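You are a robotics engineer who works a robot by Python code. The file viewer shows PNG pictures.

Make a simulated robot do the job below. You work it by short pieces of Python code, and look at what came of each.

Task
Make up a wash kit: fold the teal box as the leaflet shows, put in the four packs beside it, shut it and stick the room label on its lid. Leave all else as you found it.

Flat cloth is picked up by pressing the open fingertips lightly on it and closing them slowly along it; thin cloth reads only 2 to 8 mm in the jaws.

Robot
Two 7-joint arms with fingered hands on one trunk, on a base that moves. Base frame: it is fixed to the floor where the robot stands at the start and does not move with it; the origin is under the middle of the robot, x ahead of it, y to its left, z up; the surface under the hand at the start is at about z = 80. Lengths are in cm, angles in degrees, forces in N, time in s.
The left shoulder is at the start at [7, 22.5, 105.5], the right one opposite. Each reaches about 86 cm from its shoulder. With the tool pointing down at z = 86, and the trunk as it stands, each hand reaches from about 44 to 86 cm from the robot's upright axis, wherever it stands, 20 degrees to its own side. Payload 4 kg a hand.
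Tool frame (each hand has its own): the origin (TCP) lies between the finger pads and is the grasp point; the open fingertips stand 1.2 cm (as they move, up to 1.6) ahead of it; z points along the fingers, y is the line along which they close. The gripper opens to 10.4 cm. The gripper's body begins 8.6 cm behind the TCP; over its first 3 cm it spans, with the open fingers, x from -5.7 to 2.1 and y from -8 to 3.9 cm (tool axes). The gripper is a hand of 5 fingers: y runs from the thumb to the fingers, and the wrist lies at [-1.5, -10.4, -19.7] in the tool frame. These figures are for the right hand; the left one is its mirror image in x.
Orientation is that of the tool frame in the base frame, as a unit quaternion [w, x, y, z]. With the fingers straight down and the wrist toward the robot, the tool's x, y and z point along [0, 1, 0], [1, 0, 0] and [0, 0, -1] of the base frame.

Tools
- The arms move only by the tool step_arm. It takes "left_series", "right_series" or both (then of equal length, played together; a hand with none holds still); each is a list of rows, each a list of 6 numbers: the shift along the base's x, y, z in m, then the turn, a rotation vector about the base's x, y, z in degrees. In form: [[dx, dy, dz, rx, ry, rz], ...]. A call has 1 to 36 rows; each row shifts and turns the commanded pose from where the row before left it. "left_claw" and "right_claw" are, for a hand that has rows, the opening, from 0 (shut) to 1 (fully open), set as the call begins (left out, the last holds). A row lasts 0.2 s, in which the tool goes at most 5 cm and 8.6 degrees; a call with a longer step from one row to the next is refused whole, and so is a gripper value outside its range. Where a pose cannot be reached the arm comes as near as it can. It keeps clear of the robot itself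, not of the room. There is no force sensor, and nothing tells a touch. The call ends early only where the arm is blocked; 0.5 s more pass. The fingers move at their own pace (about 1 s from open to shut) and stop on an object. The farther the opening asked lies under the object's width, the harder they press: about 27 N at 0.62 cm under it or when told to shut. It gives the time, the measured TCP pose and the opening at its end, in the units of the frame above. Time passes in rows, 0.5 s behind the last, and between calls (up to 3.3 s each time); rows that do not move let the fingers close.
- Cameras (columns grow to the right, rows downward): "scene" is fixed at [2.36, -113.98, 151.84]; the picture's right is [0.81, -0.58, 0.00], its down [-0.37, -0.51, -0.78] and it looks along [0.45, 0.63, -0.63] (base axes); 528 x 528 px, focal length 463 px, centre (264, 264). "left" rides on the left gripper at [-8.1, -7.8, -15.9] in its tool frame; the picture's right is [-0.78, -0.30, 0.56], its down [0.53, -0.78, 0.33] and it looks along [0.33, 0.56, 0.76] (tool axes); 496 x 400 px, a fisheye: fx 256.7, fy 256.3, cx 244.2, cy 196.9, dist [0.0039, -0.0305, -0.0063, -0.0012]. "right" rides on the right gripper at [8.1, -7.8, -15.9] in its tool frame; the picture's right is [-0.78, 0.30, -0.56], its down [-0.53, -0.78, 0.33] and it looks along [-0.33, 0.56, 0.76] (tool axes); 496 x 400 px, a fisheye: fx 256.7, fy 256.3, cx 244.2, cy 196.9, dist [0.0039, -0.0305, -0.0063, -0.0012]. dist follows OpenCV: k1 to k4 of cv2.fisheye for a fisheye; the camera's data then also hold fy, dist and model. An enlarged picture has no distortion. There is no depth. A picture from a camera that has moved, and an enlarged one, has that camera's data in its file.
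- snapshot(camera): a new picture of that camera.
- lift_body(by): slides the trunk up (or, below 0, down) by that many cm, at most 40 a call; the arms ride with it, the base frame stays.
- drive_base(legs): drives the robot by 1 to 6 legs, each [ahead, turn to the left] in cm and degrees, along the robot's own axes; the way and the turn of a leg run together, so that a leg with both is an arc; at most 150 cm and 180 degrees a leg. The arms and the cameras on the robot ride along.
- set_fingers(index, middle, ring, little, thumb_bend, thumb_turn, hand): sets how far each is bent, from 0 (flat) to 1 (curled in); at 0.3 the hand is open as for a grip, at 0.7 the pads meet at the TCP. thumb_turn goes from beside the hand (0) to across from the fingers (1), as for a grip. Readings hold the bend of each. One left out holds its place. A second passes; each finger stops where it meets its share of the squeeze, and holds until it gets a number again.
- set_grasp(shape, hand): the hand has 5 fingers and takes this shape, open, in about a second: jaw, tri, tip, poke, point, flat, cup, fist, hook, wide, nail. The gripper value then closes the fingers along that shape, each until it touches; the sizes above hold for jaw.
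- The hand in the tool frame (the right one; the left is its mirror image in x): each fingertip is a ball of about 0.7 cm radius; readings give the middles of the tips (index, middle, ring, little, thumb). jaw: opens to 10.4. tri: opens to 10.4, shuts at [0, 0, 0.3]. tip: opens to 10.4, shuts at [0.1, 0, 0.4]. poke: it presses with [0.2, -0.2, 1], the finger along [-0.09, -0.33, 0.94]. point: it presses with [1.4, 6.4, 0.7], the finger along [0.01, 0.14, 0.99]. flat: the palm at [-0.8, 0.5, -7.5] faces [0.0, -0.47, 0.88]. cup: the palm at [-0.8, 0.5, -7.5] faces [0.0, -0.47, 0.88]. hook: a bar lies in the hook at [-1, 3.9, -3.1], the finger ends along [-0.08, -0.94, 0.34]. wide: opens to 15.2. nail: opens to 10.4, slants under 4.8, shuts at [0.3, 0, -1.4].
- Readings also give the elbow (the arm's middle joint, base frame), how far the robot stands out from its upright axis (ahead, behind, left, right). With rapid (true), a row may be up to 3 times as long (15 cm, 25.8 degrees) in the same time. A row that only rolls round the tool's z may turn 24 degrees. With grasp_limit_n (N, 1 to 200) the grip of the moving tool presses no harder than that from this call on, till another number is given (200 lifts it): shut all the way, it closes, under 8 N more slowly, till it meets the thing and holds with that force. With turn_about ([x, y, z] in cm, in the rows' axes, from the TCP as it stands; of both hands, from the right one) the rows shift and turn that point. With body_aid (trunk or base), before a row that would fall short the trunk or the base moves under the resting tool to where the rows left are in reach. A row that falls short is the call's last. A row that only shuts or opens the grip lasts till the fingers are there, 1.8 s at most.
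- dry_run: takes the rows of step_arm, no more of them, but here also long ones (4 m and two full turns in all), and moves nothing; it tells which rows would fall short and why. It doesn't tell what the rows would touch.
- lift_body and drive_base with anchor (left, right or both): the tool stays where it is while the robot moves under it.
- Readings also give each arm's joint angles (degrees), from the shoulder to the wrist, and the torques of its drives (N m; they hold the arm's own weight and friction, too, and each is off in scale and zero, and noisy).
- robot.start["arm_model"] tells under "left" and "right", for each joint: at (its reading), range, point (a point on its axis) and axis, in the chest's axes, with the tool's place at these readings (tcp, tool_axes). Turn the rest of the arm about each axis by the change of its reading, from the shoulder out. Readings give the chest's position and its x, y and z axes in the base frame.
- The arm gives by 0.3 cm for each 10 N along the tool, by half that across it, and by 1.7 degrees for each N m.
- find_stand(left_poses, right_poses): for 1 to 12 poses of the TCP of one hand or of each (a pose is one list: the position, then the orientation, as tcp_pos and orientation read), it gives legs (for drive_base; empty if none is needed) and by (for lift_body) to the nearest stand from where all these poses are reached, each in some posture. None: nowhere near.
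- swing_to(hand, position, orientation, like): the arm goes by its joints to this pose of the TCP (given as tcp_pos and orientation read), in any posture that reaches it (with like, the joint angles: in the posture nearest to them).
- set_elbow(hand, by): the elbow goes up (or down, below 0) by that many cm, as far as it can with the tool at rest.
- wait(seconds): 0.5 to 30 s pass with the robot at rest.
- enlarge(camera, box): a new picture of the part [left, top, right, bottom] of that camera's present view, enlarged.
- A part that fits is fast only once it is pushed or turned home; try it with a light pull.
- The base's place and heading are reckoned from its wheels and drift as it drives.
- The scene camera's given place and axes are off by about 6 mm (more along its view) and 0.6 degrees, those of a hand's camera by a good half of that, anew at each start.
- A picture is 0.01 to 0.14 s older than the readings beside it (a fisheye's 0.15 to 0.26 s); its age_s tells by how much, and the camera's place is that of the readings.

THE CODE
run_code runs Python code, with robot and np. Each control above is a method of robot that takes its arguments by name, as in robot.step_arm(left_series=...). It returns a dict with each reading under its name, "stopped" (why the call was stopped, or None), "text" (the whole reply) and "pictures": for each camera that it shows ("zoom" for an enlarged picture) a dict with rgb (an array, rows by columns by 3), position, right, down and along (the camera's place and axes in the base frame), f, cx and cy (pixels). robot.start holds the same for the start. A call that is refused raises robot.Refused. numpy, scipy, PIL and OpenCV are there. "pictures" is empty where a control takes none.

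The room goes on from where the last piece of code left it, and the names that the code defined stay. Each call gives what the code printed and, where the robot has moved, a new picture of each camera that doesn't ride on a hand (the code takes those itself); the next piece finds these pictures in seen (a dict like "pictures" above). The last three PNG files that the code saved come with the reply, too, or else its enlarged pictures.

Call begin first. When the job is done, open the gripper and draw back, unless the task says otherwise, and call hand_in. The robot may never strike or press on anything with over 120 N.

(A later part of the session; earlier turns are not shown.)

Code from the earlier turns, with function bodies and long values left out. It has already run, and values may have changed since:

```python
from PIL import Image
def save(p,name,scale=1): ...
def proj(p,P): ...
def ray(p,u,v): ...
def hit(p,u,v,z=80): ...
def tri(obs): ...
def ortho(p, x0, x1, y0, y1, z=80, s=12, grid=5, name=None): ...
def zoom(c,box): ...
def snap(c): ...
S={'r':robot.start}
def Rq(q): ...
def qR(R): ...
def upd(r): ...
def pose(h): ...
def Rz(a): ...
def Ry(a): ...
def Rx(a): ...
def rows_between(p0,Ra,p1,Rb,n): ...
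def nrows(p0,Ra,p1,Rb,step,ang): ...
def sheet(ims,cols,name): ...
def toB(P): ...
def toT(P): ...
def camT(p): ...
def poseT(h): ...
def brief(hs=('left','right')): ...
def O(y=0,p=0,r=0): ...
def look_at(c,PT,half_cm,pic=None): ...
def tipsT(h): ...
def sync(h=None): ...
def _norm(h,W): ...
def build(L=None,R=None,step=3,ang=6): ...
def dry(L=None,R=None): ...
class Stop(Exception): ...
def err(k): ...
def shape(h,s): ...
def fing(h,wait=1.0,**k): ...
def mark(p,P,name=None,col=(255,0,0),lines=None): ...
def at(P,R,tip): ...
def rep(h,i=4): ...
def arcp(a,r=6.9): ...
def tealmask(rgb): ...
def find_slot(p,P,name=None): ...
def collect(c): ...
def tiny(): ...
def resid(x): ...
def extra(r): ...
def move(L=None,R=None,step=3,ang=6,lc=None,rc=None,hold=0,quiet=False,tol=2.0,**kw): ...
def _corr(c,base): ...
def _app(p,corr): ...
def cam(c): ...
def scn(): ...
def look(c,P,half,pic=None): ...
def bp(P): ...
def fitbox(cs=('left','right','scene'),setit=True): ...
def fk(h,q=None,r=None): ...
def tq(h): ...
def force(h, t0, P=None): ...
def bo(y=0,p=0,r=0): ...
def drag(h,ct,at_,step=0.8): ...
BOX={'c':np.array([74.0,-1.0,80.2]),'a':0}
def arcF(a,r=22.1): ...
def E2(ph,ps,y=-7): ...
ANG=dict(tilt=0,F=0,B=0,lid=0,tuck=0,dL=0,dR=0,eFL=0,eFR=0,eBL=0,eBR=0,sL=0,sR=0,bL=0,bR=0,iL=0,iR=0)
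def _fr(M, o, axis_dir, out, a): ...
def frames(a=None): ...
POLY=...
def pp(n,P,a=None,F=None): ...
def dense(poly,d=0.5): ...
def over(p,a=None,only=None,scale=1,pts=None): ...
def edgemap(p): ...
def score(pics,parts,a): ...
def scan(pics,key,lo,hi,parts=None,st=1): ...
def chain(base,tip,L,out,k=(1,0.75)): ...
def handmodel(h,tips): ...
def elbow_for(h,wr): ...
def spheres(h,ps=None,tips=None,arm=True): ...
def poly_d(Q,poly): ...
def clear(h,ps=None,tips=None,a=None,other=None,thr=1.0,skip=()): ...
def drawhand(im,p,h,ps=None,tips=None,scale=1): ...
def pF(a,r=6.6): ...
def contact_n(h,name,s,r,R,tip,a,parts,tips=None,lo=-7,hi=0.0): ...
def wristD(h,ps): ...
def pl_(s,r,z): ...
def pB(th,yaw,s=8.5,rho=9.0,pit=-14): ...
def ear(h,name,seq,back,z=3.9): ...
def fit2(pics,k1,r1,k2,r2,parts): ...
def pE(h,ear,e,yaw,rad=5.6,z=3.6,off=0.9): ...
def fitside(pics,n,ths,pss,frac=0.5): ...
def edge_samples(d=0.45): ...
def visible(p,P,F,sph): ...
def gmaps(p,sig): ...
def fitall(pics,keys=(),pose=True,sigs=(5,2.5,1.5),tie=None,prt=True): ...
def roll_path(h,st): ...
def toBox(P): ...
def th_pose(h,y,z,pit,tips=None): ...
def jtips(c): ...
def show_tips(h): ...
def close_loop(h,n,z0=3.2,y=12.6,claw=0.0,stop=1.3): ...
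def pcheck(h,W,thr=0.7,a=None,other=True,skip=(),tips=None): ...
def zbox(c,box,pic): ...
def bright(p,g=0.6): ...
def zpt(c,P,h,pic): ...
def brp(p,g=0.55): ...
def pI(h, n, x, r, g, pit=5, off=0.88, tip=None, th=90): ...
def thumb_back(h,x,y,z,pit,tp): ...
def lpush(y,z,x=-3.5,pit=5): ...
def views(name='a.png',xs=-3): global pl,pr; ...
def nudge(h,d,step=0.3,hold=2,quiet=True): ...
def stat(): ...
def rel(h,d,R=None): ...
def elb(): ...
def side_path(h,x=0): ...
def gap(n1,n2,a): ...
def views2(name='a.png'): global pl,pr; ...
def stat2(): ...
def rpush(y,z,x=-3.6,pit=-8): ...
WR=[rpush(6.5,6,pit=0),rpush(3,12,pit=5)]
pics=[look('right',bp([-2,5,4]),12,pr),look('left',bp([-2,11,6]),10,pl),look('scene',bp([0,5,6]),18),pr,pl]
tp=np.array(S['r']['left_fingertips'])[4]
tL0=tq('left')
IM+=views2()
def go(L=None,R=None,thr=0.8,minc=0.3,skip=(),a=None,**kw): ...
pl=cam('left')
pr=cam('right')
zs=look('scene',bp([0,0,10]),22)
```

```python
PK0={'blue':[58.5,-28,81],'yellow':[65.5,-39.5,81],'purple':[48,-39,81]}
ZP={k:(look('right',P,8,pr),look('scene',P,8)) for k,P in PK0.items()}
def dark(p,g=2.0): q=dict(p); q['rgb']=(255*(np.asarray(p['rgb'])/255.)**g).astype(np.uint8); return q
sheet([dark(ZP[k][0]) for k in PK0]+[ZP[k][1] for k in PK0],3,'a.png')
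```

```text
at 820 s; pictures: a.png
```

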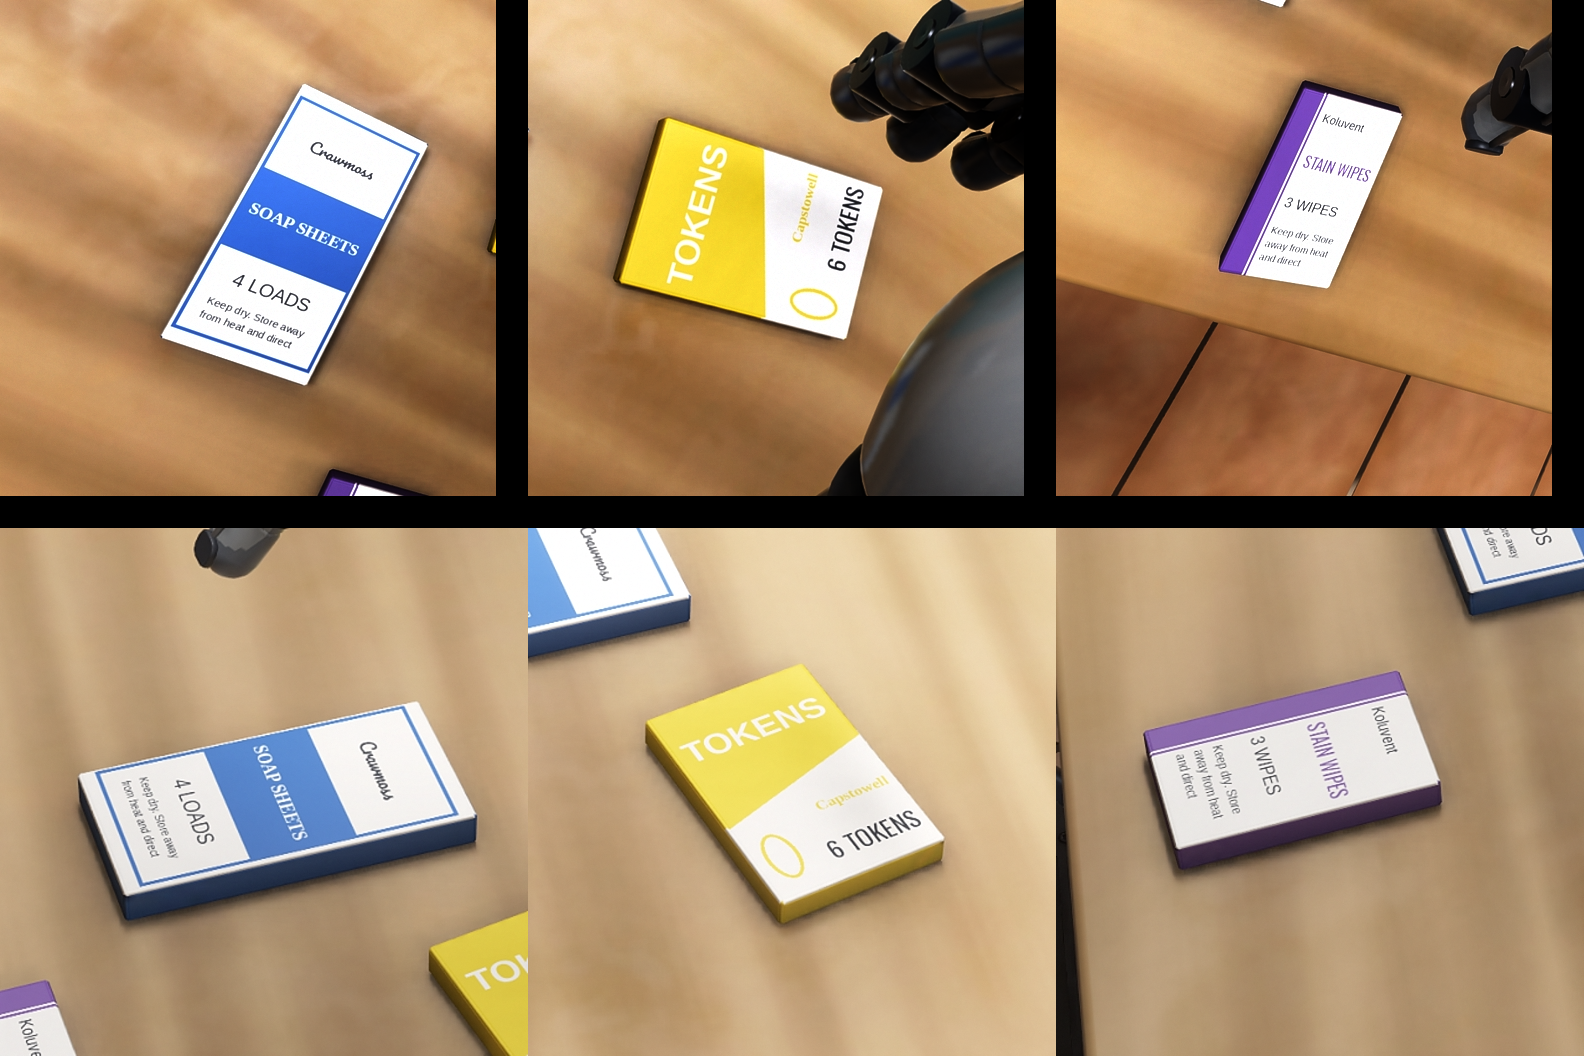

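```python
CR={'blue':([(303,84),(428,144),(307,385),(162,336)],[(416,702),(477,816),(126,896),(78,774)],0,(126,896),(127,921)),
 'yellow':([(668,119),(883,188),(846,339),(621,280)],[(802,664),(944,840),(781,903),(646,720)],528,(781,903),(781,922)),
 'purple':([(1306,87),(1403,113),(1329,288),(1222,270)],[(1399,671),(1441,782),(1177,849),(1144,733)],1056,(1177,849),(1179,869))}
PK={}
def rect(P):
    P=np.array(P); c=P.mean(0); e1=((P[0]-P[3])+(P[1]-P[2]))/2; e2=((P[1]-P[0])+(P[2]-P[3]))/2
    if np.linalg.norm(e1)<np.linalg.norm(e2): e1,e2=e2,e1
    return dict(c=c,L=np.linalg.norm(e1),W=np.linalg.norm(e2),a=(np.degrees(np.arctan2(e1[1],e1[0]))+90)%180-90)
for k,(a,b,ox,t1,t2) in CR.items():
    pr_,ps_=ZP[k]; P=[]
    for (u1,v1),(u2,v2) in zip(a,b):
        X,res=tri([(pr_,u1-ox,v1),(ps_,u2-ox,v2-528)]); P.append(X); print(k,np.round(X,2),np.round(res,2))
    Xb=hit(ps_,t2[0]-ox,t2[1]-528,80); d=ray(ps_,t1[0]-ox,t1[1]-528); t=np.linalg.norm((Xb-ps_['position'])[:2])/np.linalg.norm(d[:2]); th=(ps_['position']+t*d)[2]-80
    P2=[hit(pr_,u-ox,v,80+th) for u,v in a]
    PK[k]=rect(P2); PK[k]['t']=th; print(k,{n:np.round(v,2) for n,v in PK[k].items()},{n:np.round(v,2) for n,v in rect(P).items()})
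```

```text
blue [ 63.77 -25.09  81.09] [0.11 0.11]
blue [ 64.41 -30.56  81.07] [0.13 0.13]
blue [ 53.58 -31.74  81.13] [0.09 0.09]
blue [ 53.   -26.27  81.21] [0.05 0.05]
blue {'c': array([ 58.58, -28.4 ,  81.03]), 'L': np.float64(10.85), 'W': np.float64(5.52), 'a': np.float64(6.26), 't': np.float64(1.03)} {'c': array([ 58.69, -28.41,  81.12]), 'L': np.float64(10.86), 'W': np.float64(5.51), 'a': np.float64(6.25)}
yellow [ 67.1  -34.13  80.88] [0.15 0.15]
yellow [ 69.33 -42.11  80.79] [0.12 0.12]
yellow [ 64.   -43.53  80.89] [0.11 0.11]
yellow [ 61.84 -35.52  80.94] [0.1 0.1]
yellow {'c': array([ 65.45, -38.82,  80.82]), 'L': np.float64(8.28), 'W': np.float64(5.45), 'a': np.float64(-74.66), 't': np.float64(0.82)} {'c': array([ 65.57, -38.82,  80.88]), 'L': np.float64(8.3), 'W': np.float64(5.48), 'a': np.float64(-74.66)}
purple [ 50.9  -34.61  81.06] [0.08 0.08]
purple [ 51.49 -39.41  81.  ] [0.08 0.08]
purple [ 43.58 -40.4   81.04] [0.07 0.07]
purple [ 43.02 -35.6   81.08] [0.04 0.04]
purple {'c': array([ 47.11, -37.54,  80.87]), 'L': np.float64(7.98), 'W': np.float64(4.85), 'a': np.float64(7.24), 't': np.float64(0.87)} {'c': array([ 47.25, -37.5 ,  81.05]), 'L': np.float64(7.95), 'W': np.float64(4.84), 'a': np.float64(7.11)}
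at 820 s; pictures: none, as the robot has not moved
```

```python
print(POLY['dR'],POLY['tuck'],POLY['lid'])
zl1=zbox('right',[330,95,470,235],pr); zl2=zbox('right',[365,85,425,145],pr); zl3=zbox('right',[395,125,455,185],pr)
sheet([dark(zl1,1.6),dark(zl2,1.6),dark(zl3,1.6)],3,'a.png')
go(R=[(np.array([60,-26,101.]),O(0,0)),(np.array([66,-14,104.]),O(10,-25))],hold=2)
pr=cam('right'); pl=cam('left'); zs=look('scene',bp([4,0,14]),22)
pics=[zs,pl,pr,look('left',bp([6,0,14]),18,pl),look('right',bp([6,0,14]),18,pr)]
fitall(pics,['F','B','lid','tuck','dL','dR'])
sheet([over(brp(p)) for p in pics],3,'b.png')
```

```text
[(0.1, 0), (0.5, 1.3), (1.6, 2.9), (3.6, 4.8), (6.4, 6.5), (11.8, 6.55), (14.0, 0)] [(-10.4, 0), (-10.4, 4.9), (-9.8, 6.2), (-8.4, 6.8), (8.4, 6.8), (9.8, 6.2), (10.4, 4.9), (10.4, 0)] [(-10.9, 0), (-10.9, 14.75), (10.9, 14.75), (10.9, 0)]
check 18 []
R [ 65.92 -14.07 103.89] ypr [ 10.1 -24.9   0.2] err [-0.08 -0.07 -0.11] [0.1 0.2 0.1] j [73, 53, -61, 140, 36, -86, 67] elb [44, -48, 108]
box [75.31  0.58] 0.16 {'F': np.float64(86.9), 'B': np.float64(83.2), 'lid': np.float64(2.9), 'tuck': np.float64(0.6), 'dL': np.float64(16.7), 'dR': np.float64(0.8)}
at 830 s; pictures: scene, a.png, b.png
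```

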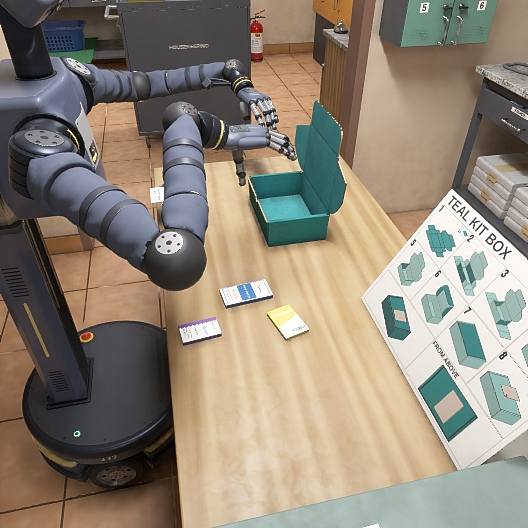

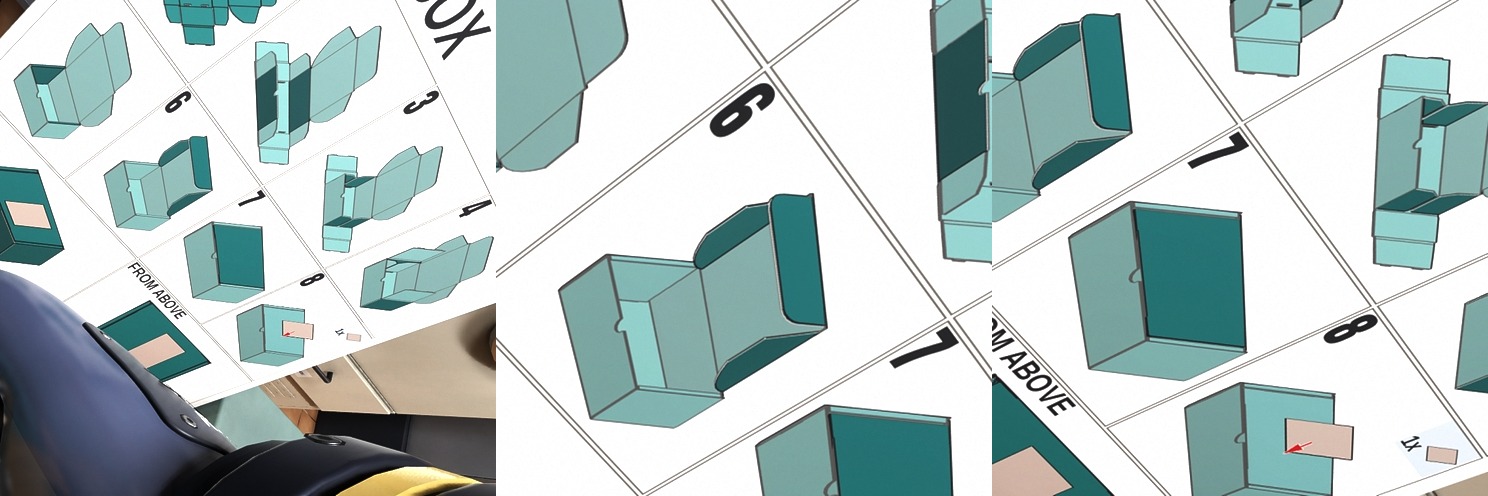

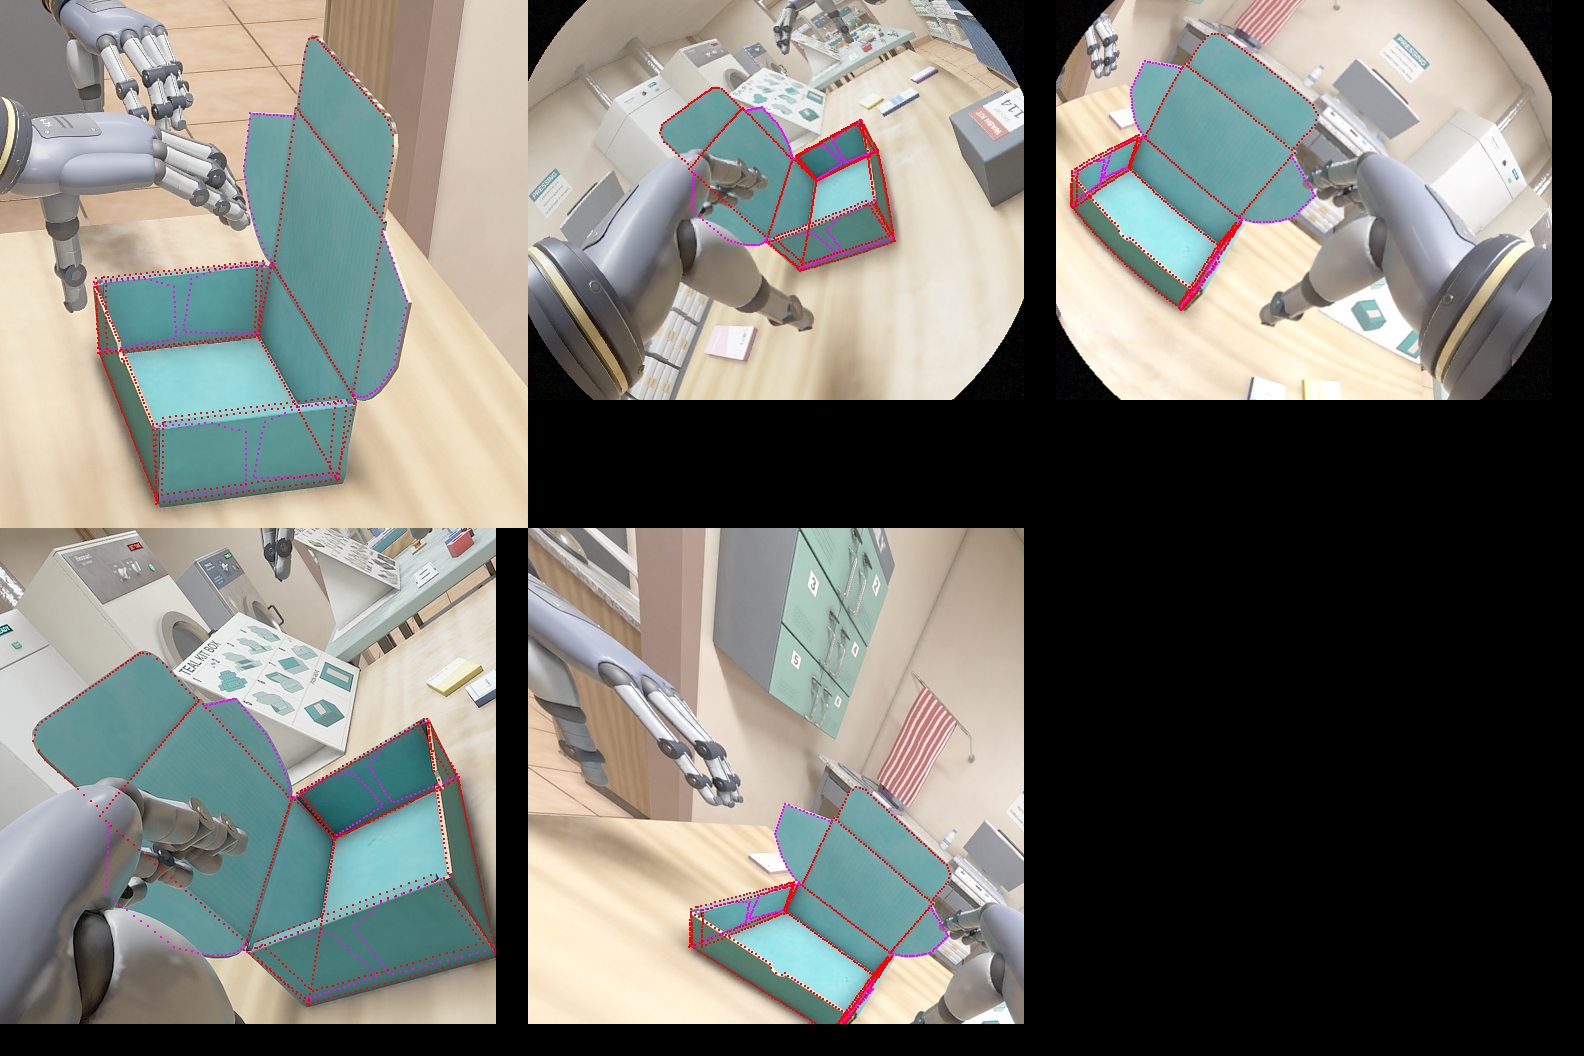

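```python
JOP={'right':np.array(S['r']['right_fingertips']),'left':np.array(S['r']['left_fingertips'])}
def tuck_grip(y,r=2.5,pit=5,dz=0): return (pp('tuck',[0,r,0])+Rz(BOX['a']).apply([0,y,dz]),bo(0,pit))
def dpin(h,phi,s=10.5,r=4.6,off=0.9,yaw=0,pit=5,tip=None):
    n='d'+h[0].upper(); a={n:phi}; tip=JOP[h][0] if tip is None else tip
    best=None
    for sg in (1,-1):
        P=pp(n,[s,r,sg*off],{n:0})
        if best is None or toBox(P)[0]>best[0]: best=(toBox(P)[0],sg)
    return at(pp(n,[s,r,best[1]*off],a),bo(yaw,pit),tip),a
gl=tuck_grip(2.5); JS={h:np.array([[0.6,0.8,0.4],[-1.1,0.8,0.4],[-2.7,0.9,0],[-4.2,1,-1.2],[0,-0.9,0.3]])*([1,1,1] if h=='right' else [-1,1,1]) for h in ('left','right')}
print(np.round(toBox(gl[0]),1),wristD('left',gl),clear('left',gl,tips=JS['left']))
sl_=spheres('left',gl,JS['left'])
for phi in (-20,0,20,45,70,90,110,125,135):
    w,a=dpin('right',phi); print(phi,np.round(toBox(w[0]+w[1].apply(JOP['right'][0])),1),wristD('right',w),clear('right',w,a=a if phi>=0 else None,other=sl_,thr=0.8))
WL=[(bp([0,20,30]),bo(-30,-5)),tuck_grip(12,dz=9),tuck_grip(2.5,dz=8),gl]
pcheck('left',WL,thr=1.0); dry(L=WL)
```

```text
[ 9.6  2.5 24.9] 56.9 ix3/tuck:-0.1 mid3/tuck:-0.1 ring3/tuck:0.0 th3/tuck:0.0 lit3/tuck:0.2 ix2/tuck:0.5 th2/tuck:0.8 lit2/tuck:1.0
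-20 [ 11.6 -14.9  18. ] 49.7 ix2/dR:0.7 cam/other-cam:2.1
0 [ 10.1 -15.5  18.1] 48.1 ix2/dR:-0.7 ix3/dR:-0.5 mid3/dR:0.1 mid2/dR:0.6
20 [  8.4 -15.5  18.2] 46.6 ix2/dR:-0.6 ix3/dR:-0.5 mid3/dR:0.7
45 [  6.6 -14.7  18.3] 44.8 ix2/dR:-0.4 ix3/dR:-0.4
70 [  5.2 -13.3  18.4] 43.7 ix2/dR:-0.2 ix3/dR:-0.2
90 [  4.6 -11.8  18.5] 43.4 ix2/dR:-0.0 ix3/dR:0.0
110 [  4.6 -10.1  18.5] 43.8 ix3/dR:0.0 ix2/dR:0.1
125 [ 4.9 -8.9 18.4] 44.4 ix3/dR:0.0 ix2/dR:0.3
135 [ 5.3 -8.2 18.4] 45.0 ix3/dR:0.0 ix2/dR:0.3
check 32 []
every row is in reach
at 832 s; pictures: scene
```

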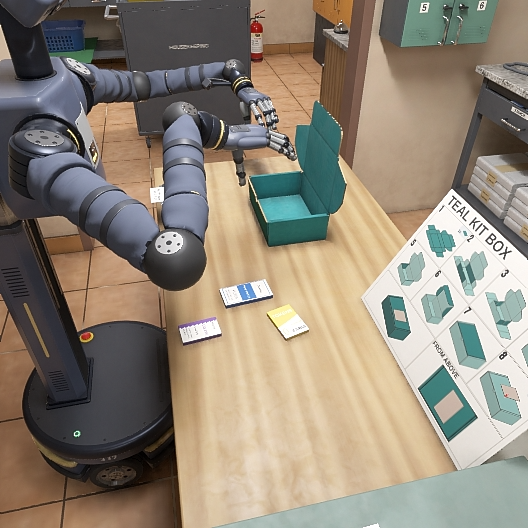

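```python
go(R=[(bp([-6,-20,26]),bo(5,0))],rc=0.7,hold=2,quiet=True); JT7={'right':np.array(S['r']['right_fingertips'])}
go(L=WL[:3],quiet=True); go(L=[gl],step=1.5,lc=0.5,hold=2)
pl=cam('left'); pr=cam('right'); zs=look('scene',bp([7,0,20]),14)
pics=[zs,pl,pr,look('left',bp([9,0,24]),9,pl),look('right',bp([8,-8,18]),12,pr)]
fitall(pics,['B','lid','tuck','dR'],sigs=(2.5,1.5))
sheet([over(brp(p),only=['lid','tuck','dR','dL']) for p in (zs,pics[3],pics[4])],3,'a.png'); show_tips('left'); print(np.round(toBox(tuck_grip(2.5)[0]),2),np.round(toBox(poseT('left')[0]),2))
```

```text
check 5 []
check 26 []
check 6 []
L [ 85.21   3.16 104.96] ypr [ 0.3  5.2 -0.1] err [0.29 0.05 0.07] [-0.1  0.2  0.1] j [95, 11, -75, 61, 62, -86, 48] elb [56, 27, 117]
box [75.31  0.39] 0.16 {'B': np.float64(83.2), 'lid': np.float64(2.9), 'tuck': np.float64(0.9), 'dR': np.float64(3.7)}
5.18 [[13.1, 2.1, 24.3], [13.1, 3.8, 24.2], [6.5, 2.8, 24.9]]
[ 9.59  2.5  24.89] [ 9.9   2.75 24.96]
at 842 s; pictures: scene, a.png
```

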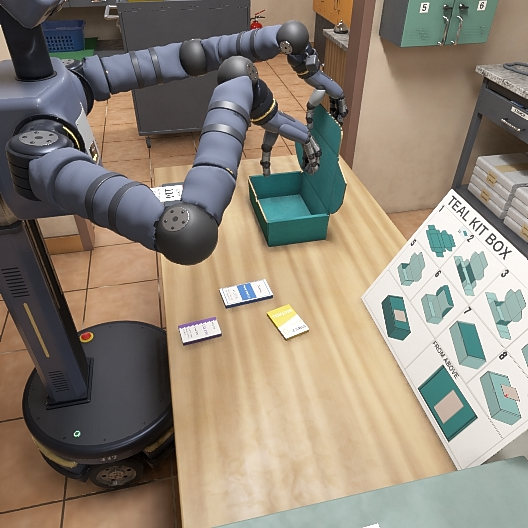

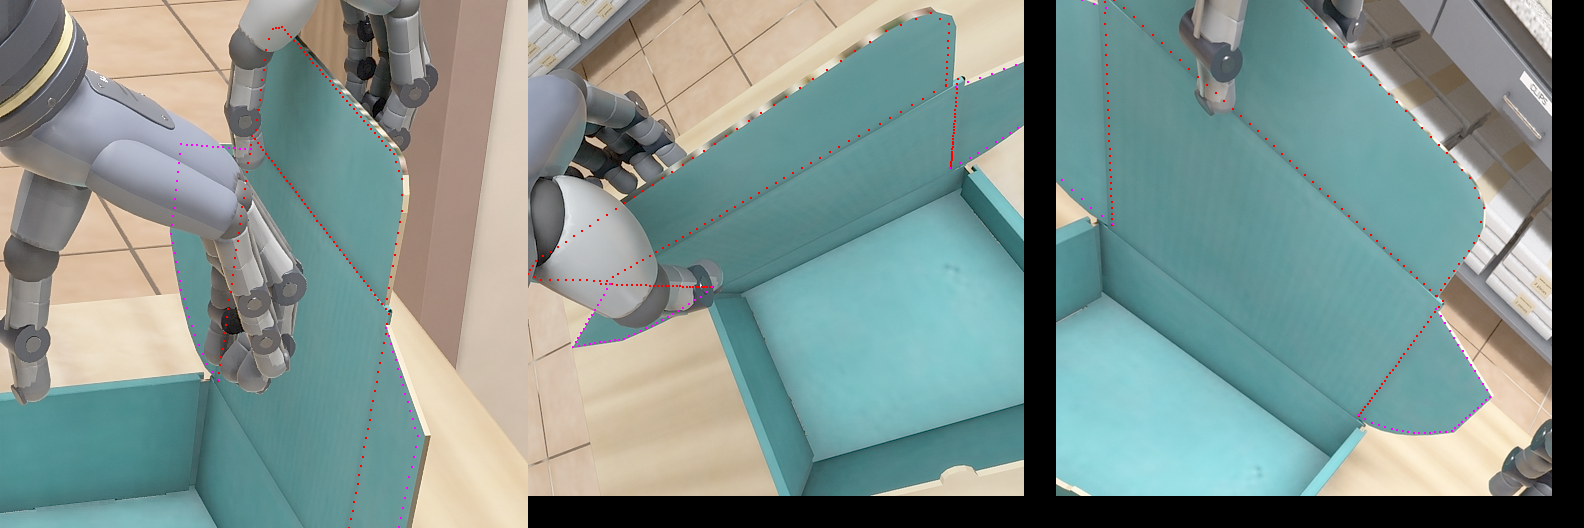

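```python
ANG['dR']=1; BOX['c'][1]=0.55
move(L=[rel('left',[-0.2,0,0])],lc=0.0,hold=8,grasp_limit_n=27); show_tips('left'); tL0=tq('left')
def dp(phi,h='right',**k): 
    pit=np.interp(phi,[0,90],[14,8]); return dpin(h,phi,pit=pit,tip=JT7[h][0],**k)
for phi in (-25,0,20,45,90,130):
    w,a=dp(phi); print(phi,clear('right',w,a=a if phi>=0 else None,other=spheres('left'),thr=0.6))
w0=dp(-25)[0]; w0=(w0[0]+[0,-1,0],w0[1])
go(R=[(w0[0]+[0,-5,5],w0[1]),(w0[0]+[0,-4,0],w0[1]),w0],step=2,hold=2,minc=0.2); tR0=tq('right')
pl=cam('left'); pr=cam('right'); zs=look('scene',bp([7,-5,18]),14)
pics=[zs,pl,pr,look('left',bp([9,-10,18]),9,pl),look('right',bp([8,-12,18]),9,pr)]
fitall(pics,['B','lid','tuck','dR'],sigs=(2.5,1.5))
sheet([over(brp(p),only=['lid','tuck','dR','dL']) for p in (zs,pics[3],pics[4])],3,'a.png')
```

```text
L [ 84.88   2.97 104.88] ypr [ 0.3  5.2 -0.1] err [ 0.16 -0.14 -0.01] [-0.1  0.2  0.1] j [95, 11, -75, 62, 62, -86, 49] elb [56, 27, 117]
0.0 [[9.9, 1.8, 24.5], [9.9, 3.5, 24.6], [8.6, 2.3, 24.7]]
-25 cam/other-cam:-0.8
0 cam/other-cam:-0.7 ix3/dR:0.0 mid3/dR:0.2 ix2/dR:0.6
20 ix3/dR:0.0 cam/other-cam:0.4 ix2/dR:0.5
45 ix3/dR:0.0 ix2/dR:0.3 cam/other-cam:2.2
90 ix2/dR:-0.1 ix3/dR:-0.0
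130 ix2/dR:-0.3 ix3/dR:-0.3 mid2/dR:0.2 mid3/dR:0.4
check 17 [(-0.6, 'cam/other-cam', 16)]
Traceback (most recent call last):
  File "code158", line 8, in <module>
    go(R=[(w0[0]+[0,-5,5],w0[1]),(w0[0]+[0,-4,0],w0[1]),w0],step=2,hold=2,minc=0.2); tR0=tq('right')
    ~~^^^^^^^^^^^^^^^^^^^^^^^^^^^^^^^^^^^^^^^^^^^^^^^^^^^^^^^^^^^^^^^^^^^^^^^^^^^^^
  File "code152", line 6, in go
    if m<minc: raise Stop('clearance %.1f'%m)
               ^^^^^^^^^^^^^^^^^^^^^^^^^^^^^^
Stop: clearance -0.6
at 844 s; pictures: scene
```

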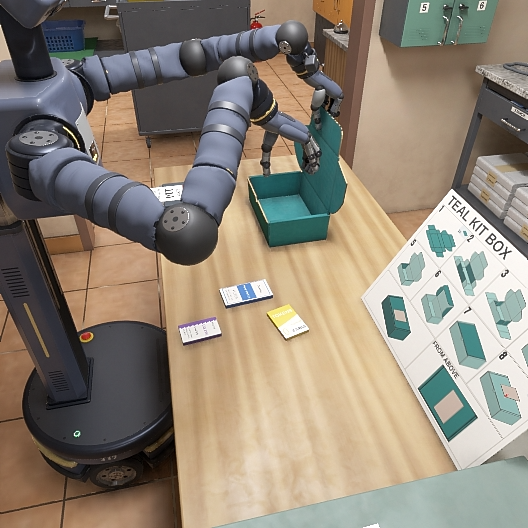

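```python
def dp(phi,h='right',**k): 
    pit=np.interp(phi,[0,90],[12,0]); sg=1 if h=='right' else -1
    return dpin(h,phi,pit=pit,yaw=sg*np.interp(phi,[0,130],[30,25]),tip=JT7[h][0],**k)
for phi in (-25,0,20,45,90,110,130):
    w,a=dp(phi); print(phi,wristD('right',w),clear('right',w,a=a if phi>=0 else None,other=spheres('left'),thr=0.6))
w0=dp(-25)[0]; w0=(w0[0]+[0,-1,0],w0[1])
go(R=[(w0[0]+[0,-5,5],w0[1]),(w0[0]+[0,-4,0],w0[1]),w0],step=2,hold=2,minc=0.2); tR0=tq('right')
pl=cam('left'); pr=cam('right'); zs=look('scene',bp([7,-5,18]),14)
pics=[zs,pl,pr,look('left',bp([9,-10,18]),9,pl),look('right',bp([8,-12,18]),9,pr)]
fitall(pics,['B','lid','tuck','dR'],sigs=(2.5,1.5))
sheet([over(brp(p),only=['lid','tuck','dR','dL']) for p in (zs,pics[3],pics[4])],3,'a.png')
```

```text
-25 56.4 
0 54.6 ix3/dR:0.0 ix2/dR:0.4
20 52.0 ix3/dR:0.0 ix2/dR:0.2
45 48.8 ix2/dR:-0.0 ix3/dR:0.0
90 44.6 ix2/dR:-0.2 ix3/dR:-0.1
110 44.6 ix2/dR:-0.2 ix3/dR:-0.2 mid2/dR:0.2 mid3/dR:0.3
130 45.2 mid2/dR:-0.4 mid3/dR:-0.3 ix2/dR:-0.2 ix3/dR:-0.2
check 18 []
R [ 84.01 -17.52  99.45] ypr [30.2 12.2 -0.2] err [-0.04  0.06  0.2 ] [-0.2  0.1  0.1] j [85, 27, -63, 64, 73, -84, 2] elb [54, -36, 111]
box [75.32 -0.74] 5.44 {'B': np.float64(83.4), 'lid': np.float64(2.0), 'tuck': np.float64(-0.1), 'dR': np.float64(1.3)}
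at 847 s; pictures: scene, a.png
```

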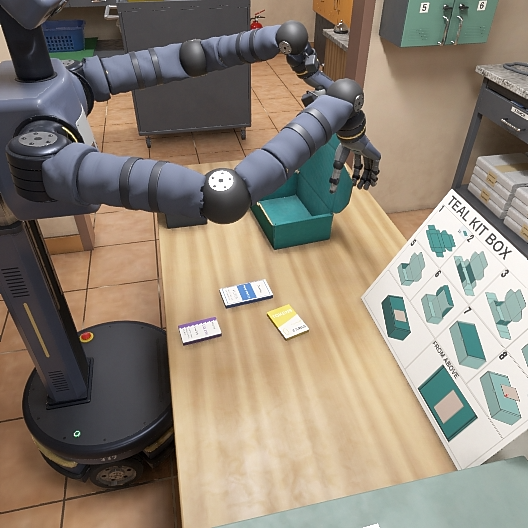

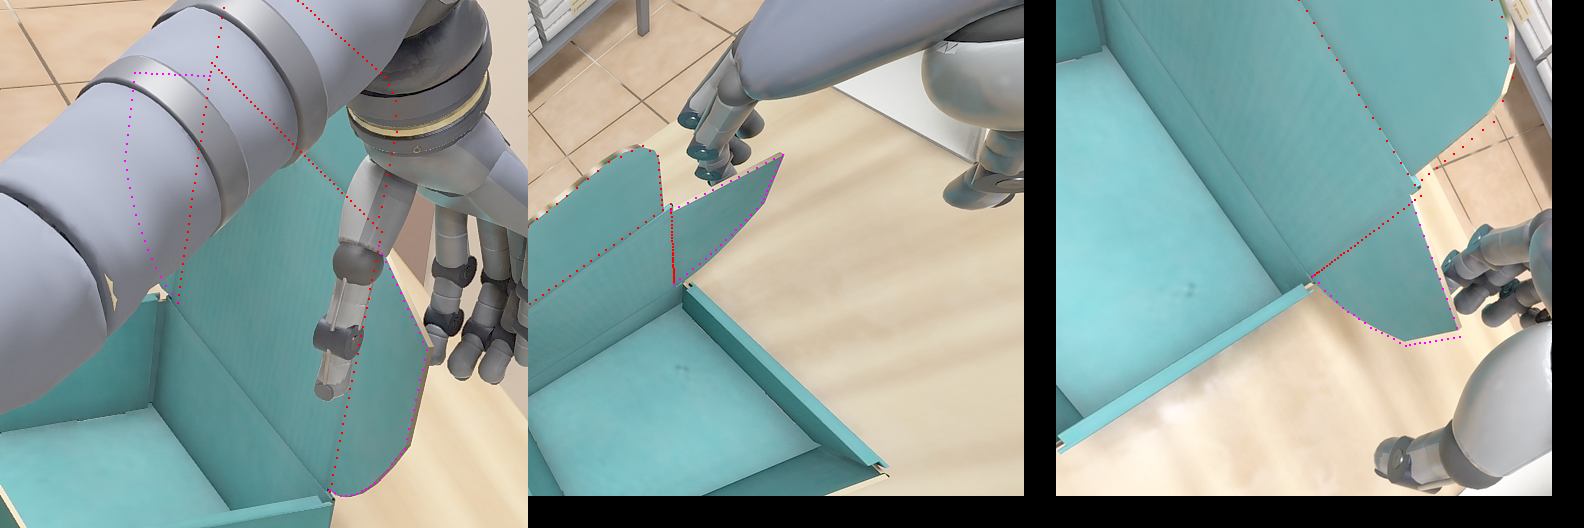

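```python
def dlook(n='R',name='a.png',keys=None):
    global pl,pr,pics
    sg=-1 if n=='R' else 1
    pl=cam('left'); pr=cam('right'); zs=look('scene',bp([4,0,14]),18)
    pics=[zs,pl,pr,look('left',bp([6,sg*8,14]),11,pl),look('right',bp([6,sg*8,14]),11,pr)]
    fitall(pics,keys or ['B','lid','tuck','d'+n])
    ims=[over(brp(p),only=['lid','tuck','dR','dL','F','sR','sL']) for p in (zs,pics[3],pics[4])]; sheet(ims,3,name); return ims
move(R=[dp(p)[0] for p in (-8,5,20,35,48,60)],step=0.8,ang=3,hold=2); print(force('right',tR0,tipsT('right')[0]),force('left',tL0)); show_tips('right')
ANG['dR']=55; dlook(); show_tips('right')
```

```text
R [ 79.16 -16.85  99.13] ypr [32.7  4.  -0. ] err [ 0.03 -0.03 -0.  ] [-0.  -0.  -0.4] j [78, 38, -59, 87, 72, -80, 10] elb [50, -41, 108]
[-2.7  1.7  0.9] [ 2.3 -2.   0.6]
7.26 [[5.8, -14.0, 18.4], [6.7, -15.3, 18.4], [-1.7, -18.4, 19.2]]
box [74.49  0.96] -4.3 {'B': np.float64(80.5), 'lid': np.float64(6.1), 'tuck': np.float64(0.5), 'dR': np.float64(15.9)}
7.26 [[9.0, -14.4, 18.4], [10.1, -15.6, 18.4], [2.4, -20.0, 19.2]]
at 850 s; pictures: scene, a.png
```

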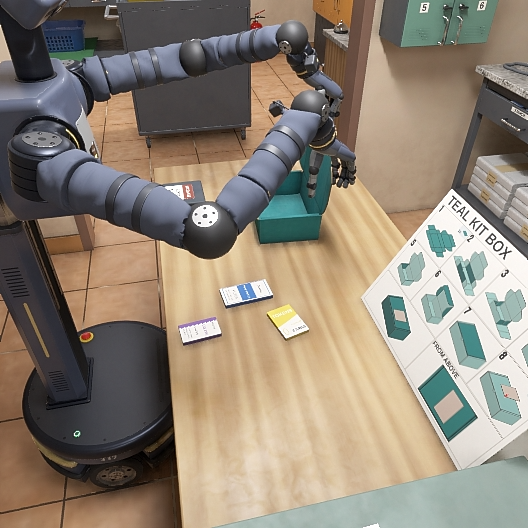

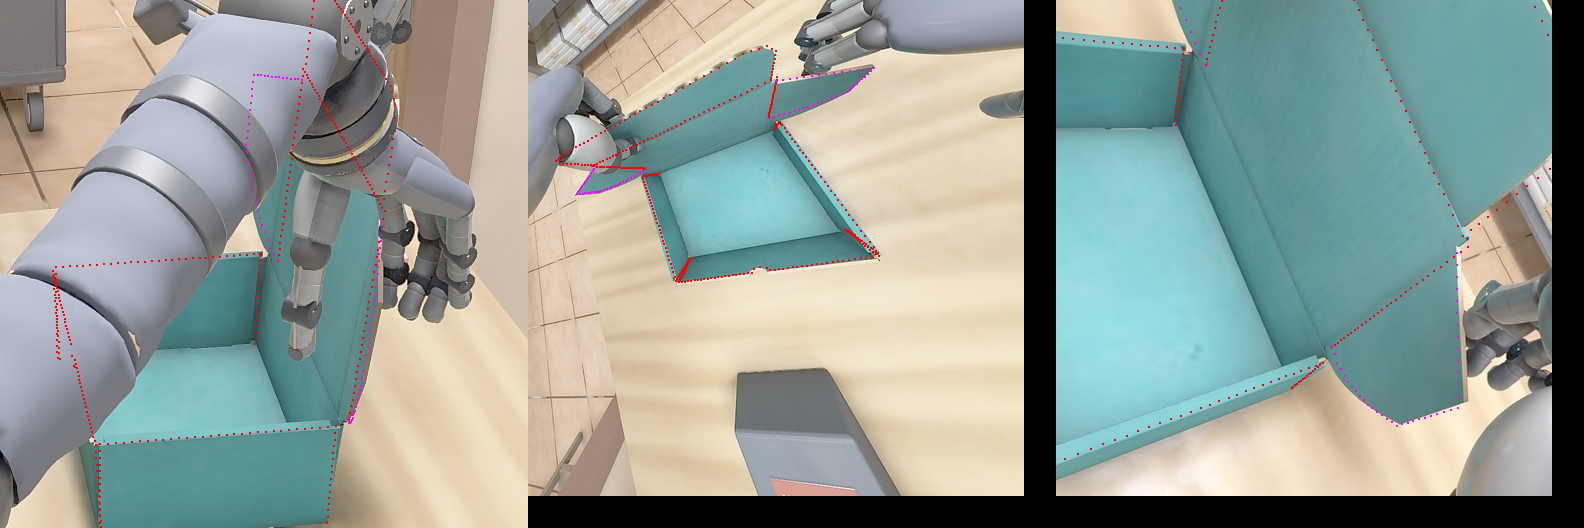

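```python
print(S['r']['left_fingertips'],S['r']['left_bend']); show_tips('left')
IM=[]
for phi in (22,45):
    w,a=dp(phi,r=5.5,s=10.3); print(clear('right',w,a=a,other=spheres('left'),thr=0.5))
    move(R=[w],step=0.7,ang=3,hold=2,quiet=True); print(force('right',tR0,tipsT('right')[0]),force('left',tL0))
    ANG['dR']=(ANG['dR']+phi)/2; IM+=dlook(); show_tips('right')
sheet(IM,3,'a.png')
```

```text
[[-0.63, 0.07, 0.3], [1.04, 0.27, 0.33], [2.69, 0.24, 0.08], [4.31, 0.41, -1.27], [0.11, -1.09, 0.36]] [0.71, 0.71, 0.71, 0.71, 0.68, 1.0]
0.0 [[10.3, 2.4, 24.6], [10.4, 4.0, 24.6], [9.1, 3.0, 24.7]]
ix3/dR:0.0 ix2/dR:0.2
[-1.6 -0.8 -0.8] [2.6 0.6 0.3]
box [74.42  0.92] -4.3 {'B': np.float64(80.8), 'lid': np.float64(5.8), 'tuck': np.float64(0.6), 'dR': np.float64(18.0)}
7.31 [[8.5, -16.1, 18.0], [9.3, -17.5, 18.0], [1.2, -20.8, 19.5]]
ix2/dR:-0.0 ix3/dR:0.1
[-1.7  0.7 -0.5] [ 2.9 -0.9 -0.4]
box [74.32  1.45] -6.84 {'B': np.float64(81.6), 'lid': np.float64(5.0), 'tuck': np.float64(-1.9), 'dR': np.float64(33.9)}
7.25 [[7.1, -15.4, 18.2], [8.1, -16.9, 18.1], [-0.0, -20.3, 19.2]]
at 853 s; pictures: scene, a.png
```

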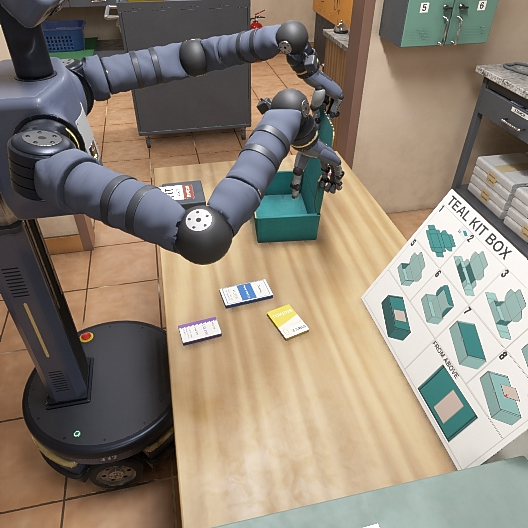

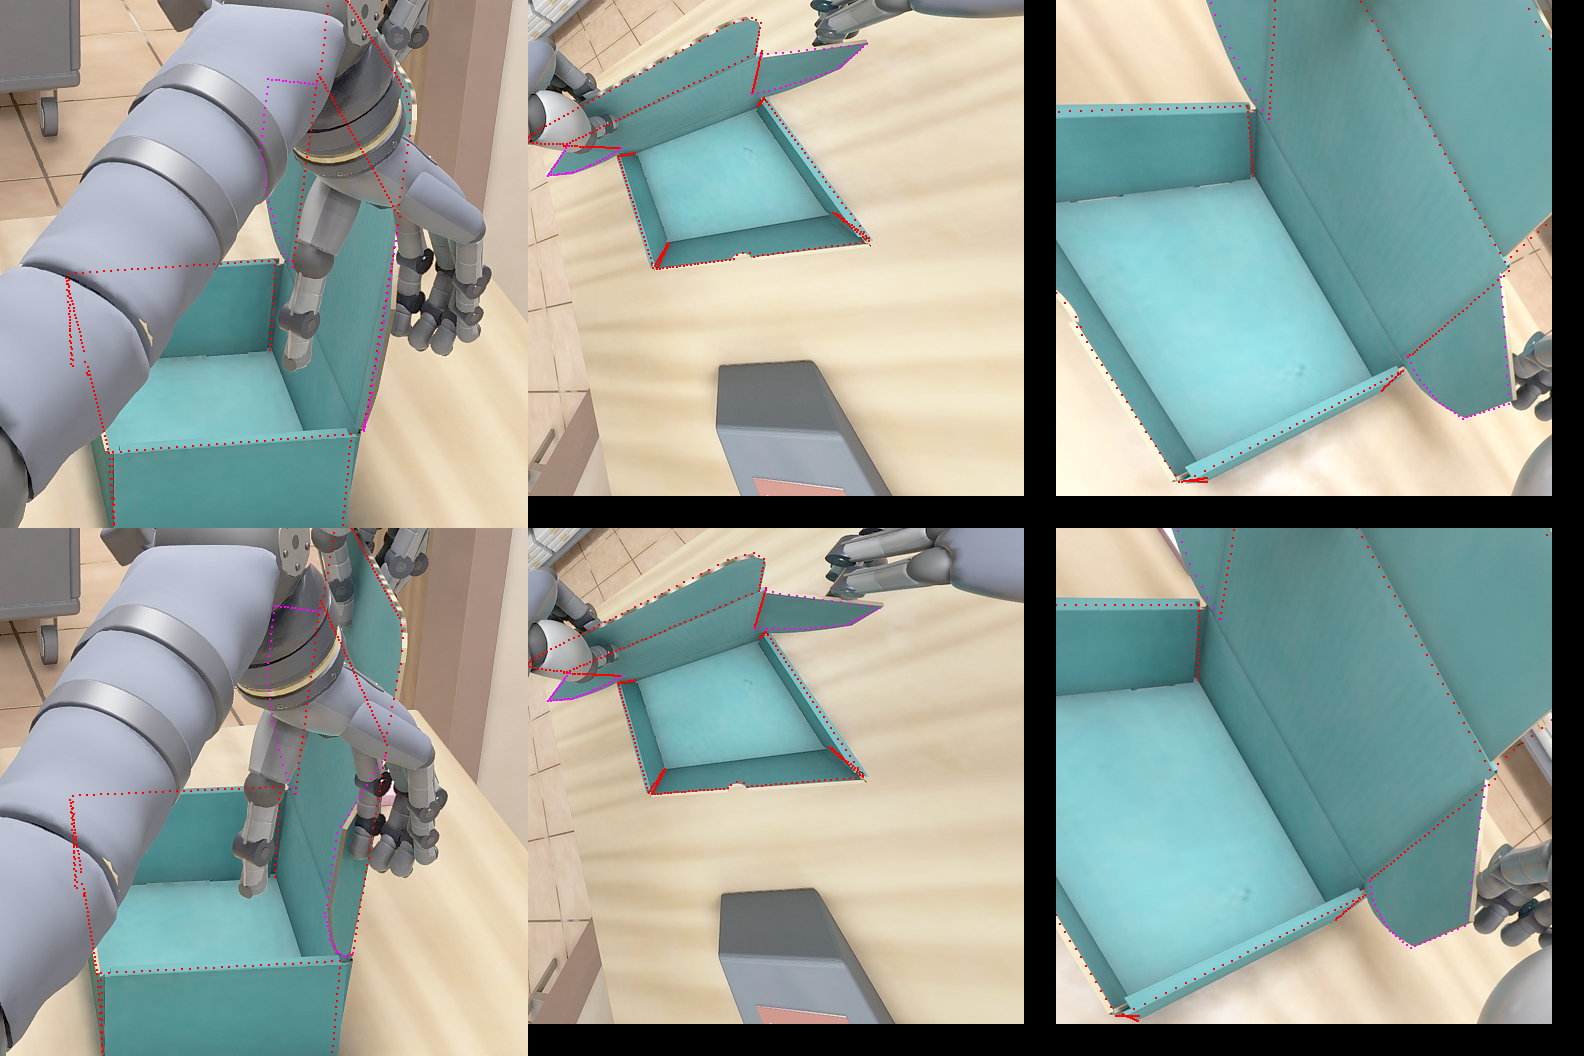

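```python
IM=[]
for phi in (62,80,98):
    w,a=dp(phi,r=5.3,s=10.3); print(clear('right',w,a=a,other=spheres('left'),thr=0.5))
    move(R=[w],step=0.7,ang=3,hold=2,quiet=True); print(force('right',tR0,tipsT('right')[0]),force('left',tL0))
    ANG['dR']=phi-6; IM+=dlook(); show_tips('right')
sheet(IM,3,'a.png')
```

```text
ix2/dR:-0.2 ix3/dR:-0.1
[-0.1  1.1 -1.8] [ 3.  -1.3 -0.1]
box [74.12  1.11] -4.1 {'B': np.float64(81.9), 'lid': np.float64(3.5), 'tuck': np.float64(-1.9), 'dR': np.float64(70.1)}
7.26 [[4.5, -13.8, 18.2], [5.3, -15.3, 18.2], [-3.1, -17.9, 18.9]]
ix2/dR:-0.3 ix3/dR:-0.2
[ 1.5  1.2 -1.7] [ 0.7 -1.7 -0.7]
box [74.49  0.63] -0.42 {'B': np.float64(81.9), 'lid': np.float64(2.9), 'tuck': np.float64(-0.2), 'dR': np.float64(88.8)}
7.26 [[3.3, -12.3, 18.4], [4.1, -13.8, 18.4], [-4.5, -16.2, 18.8]]
ix2/dR:-0.3 ix3/dR:-0.2
[ 1.9  1.2 -1. ] [-0.2 -0.9 -0.3]
box [73.62  0.14] 4.32 {'B': np.float64(78.7), 'lid': np.float64(2.9), 'tuck': np.float64(0.6), 'dR': np.float64(102.7)}
7.28 [[4.3, -10.6, 18.4], [5.0, -12.1, 18.4], [-3.6, -14.3, 18.5]]
at 857 s; pictures: scene, a.png
```

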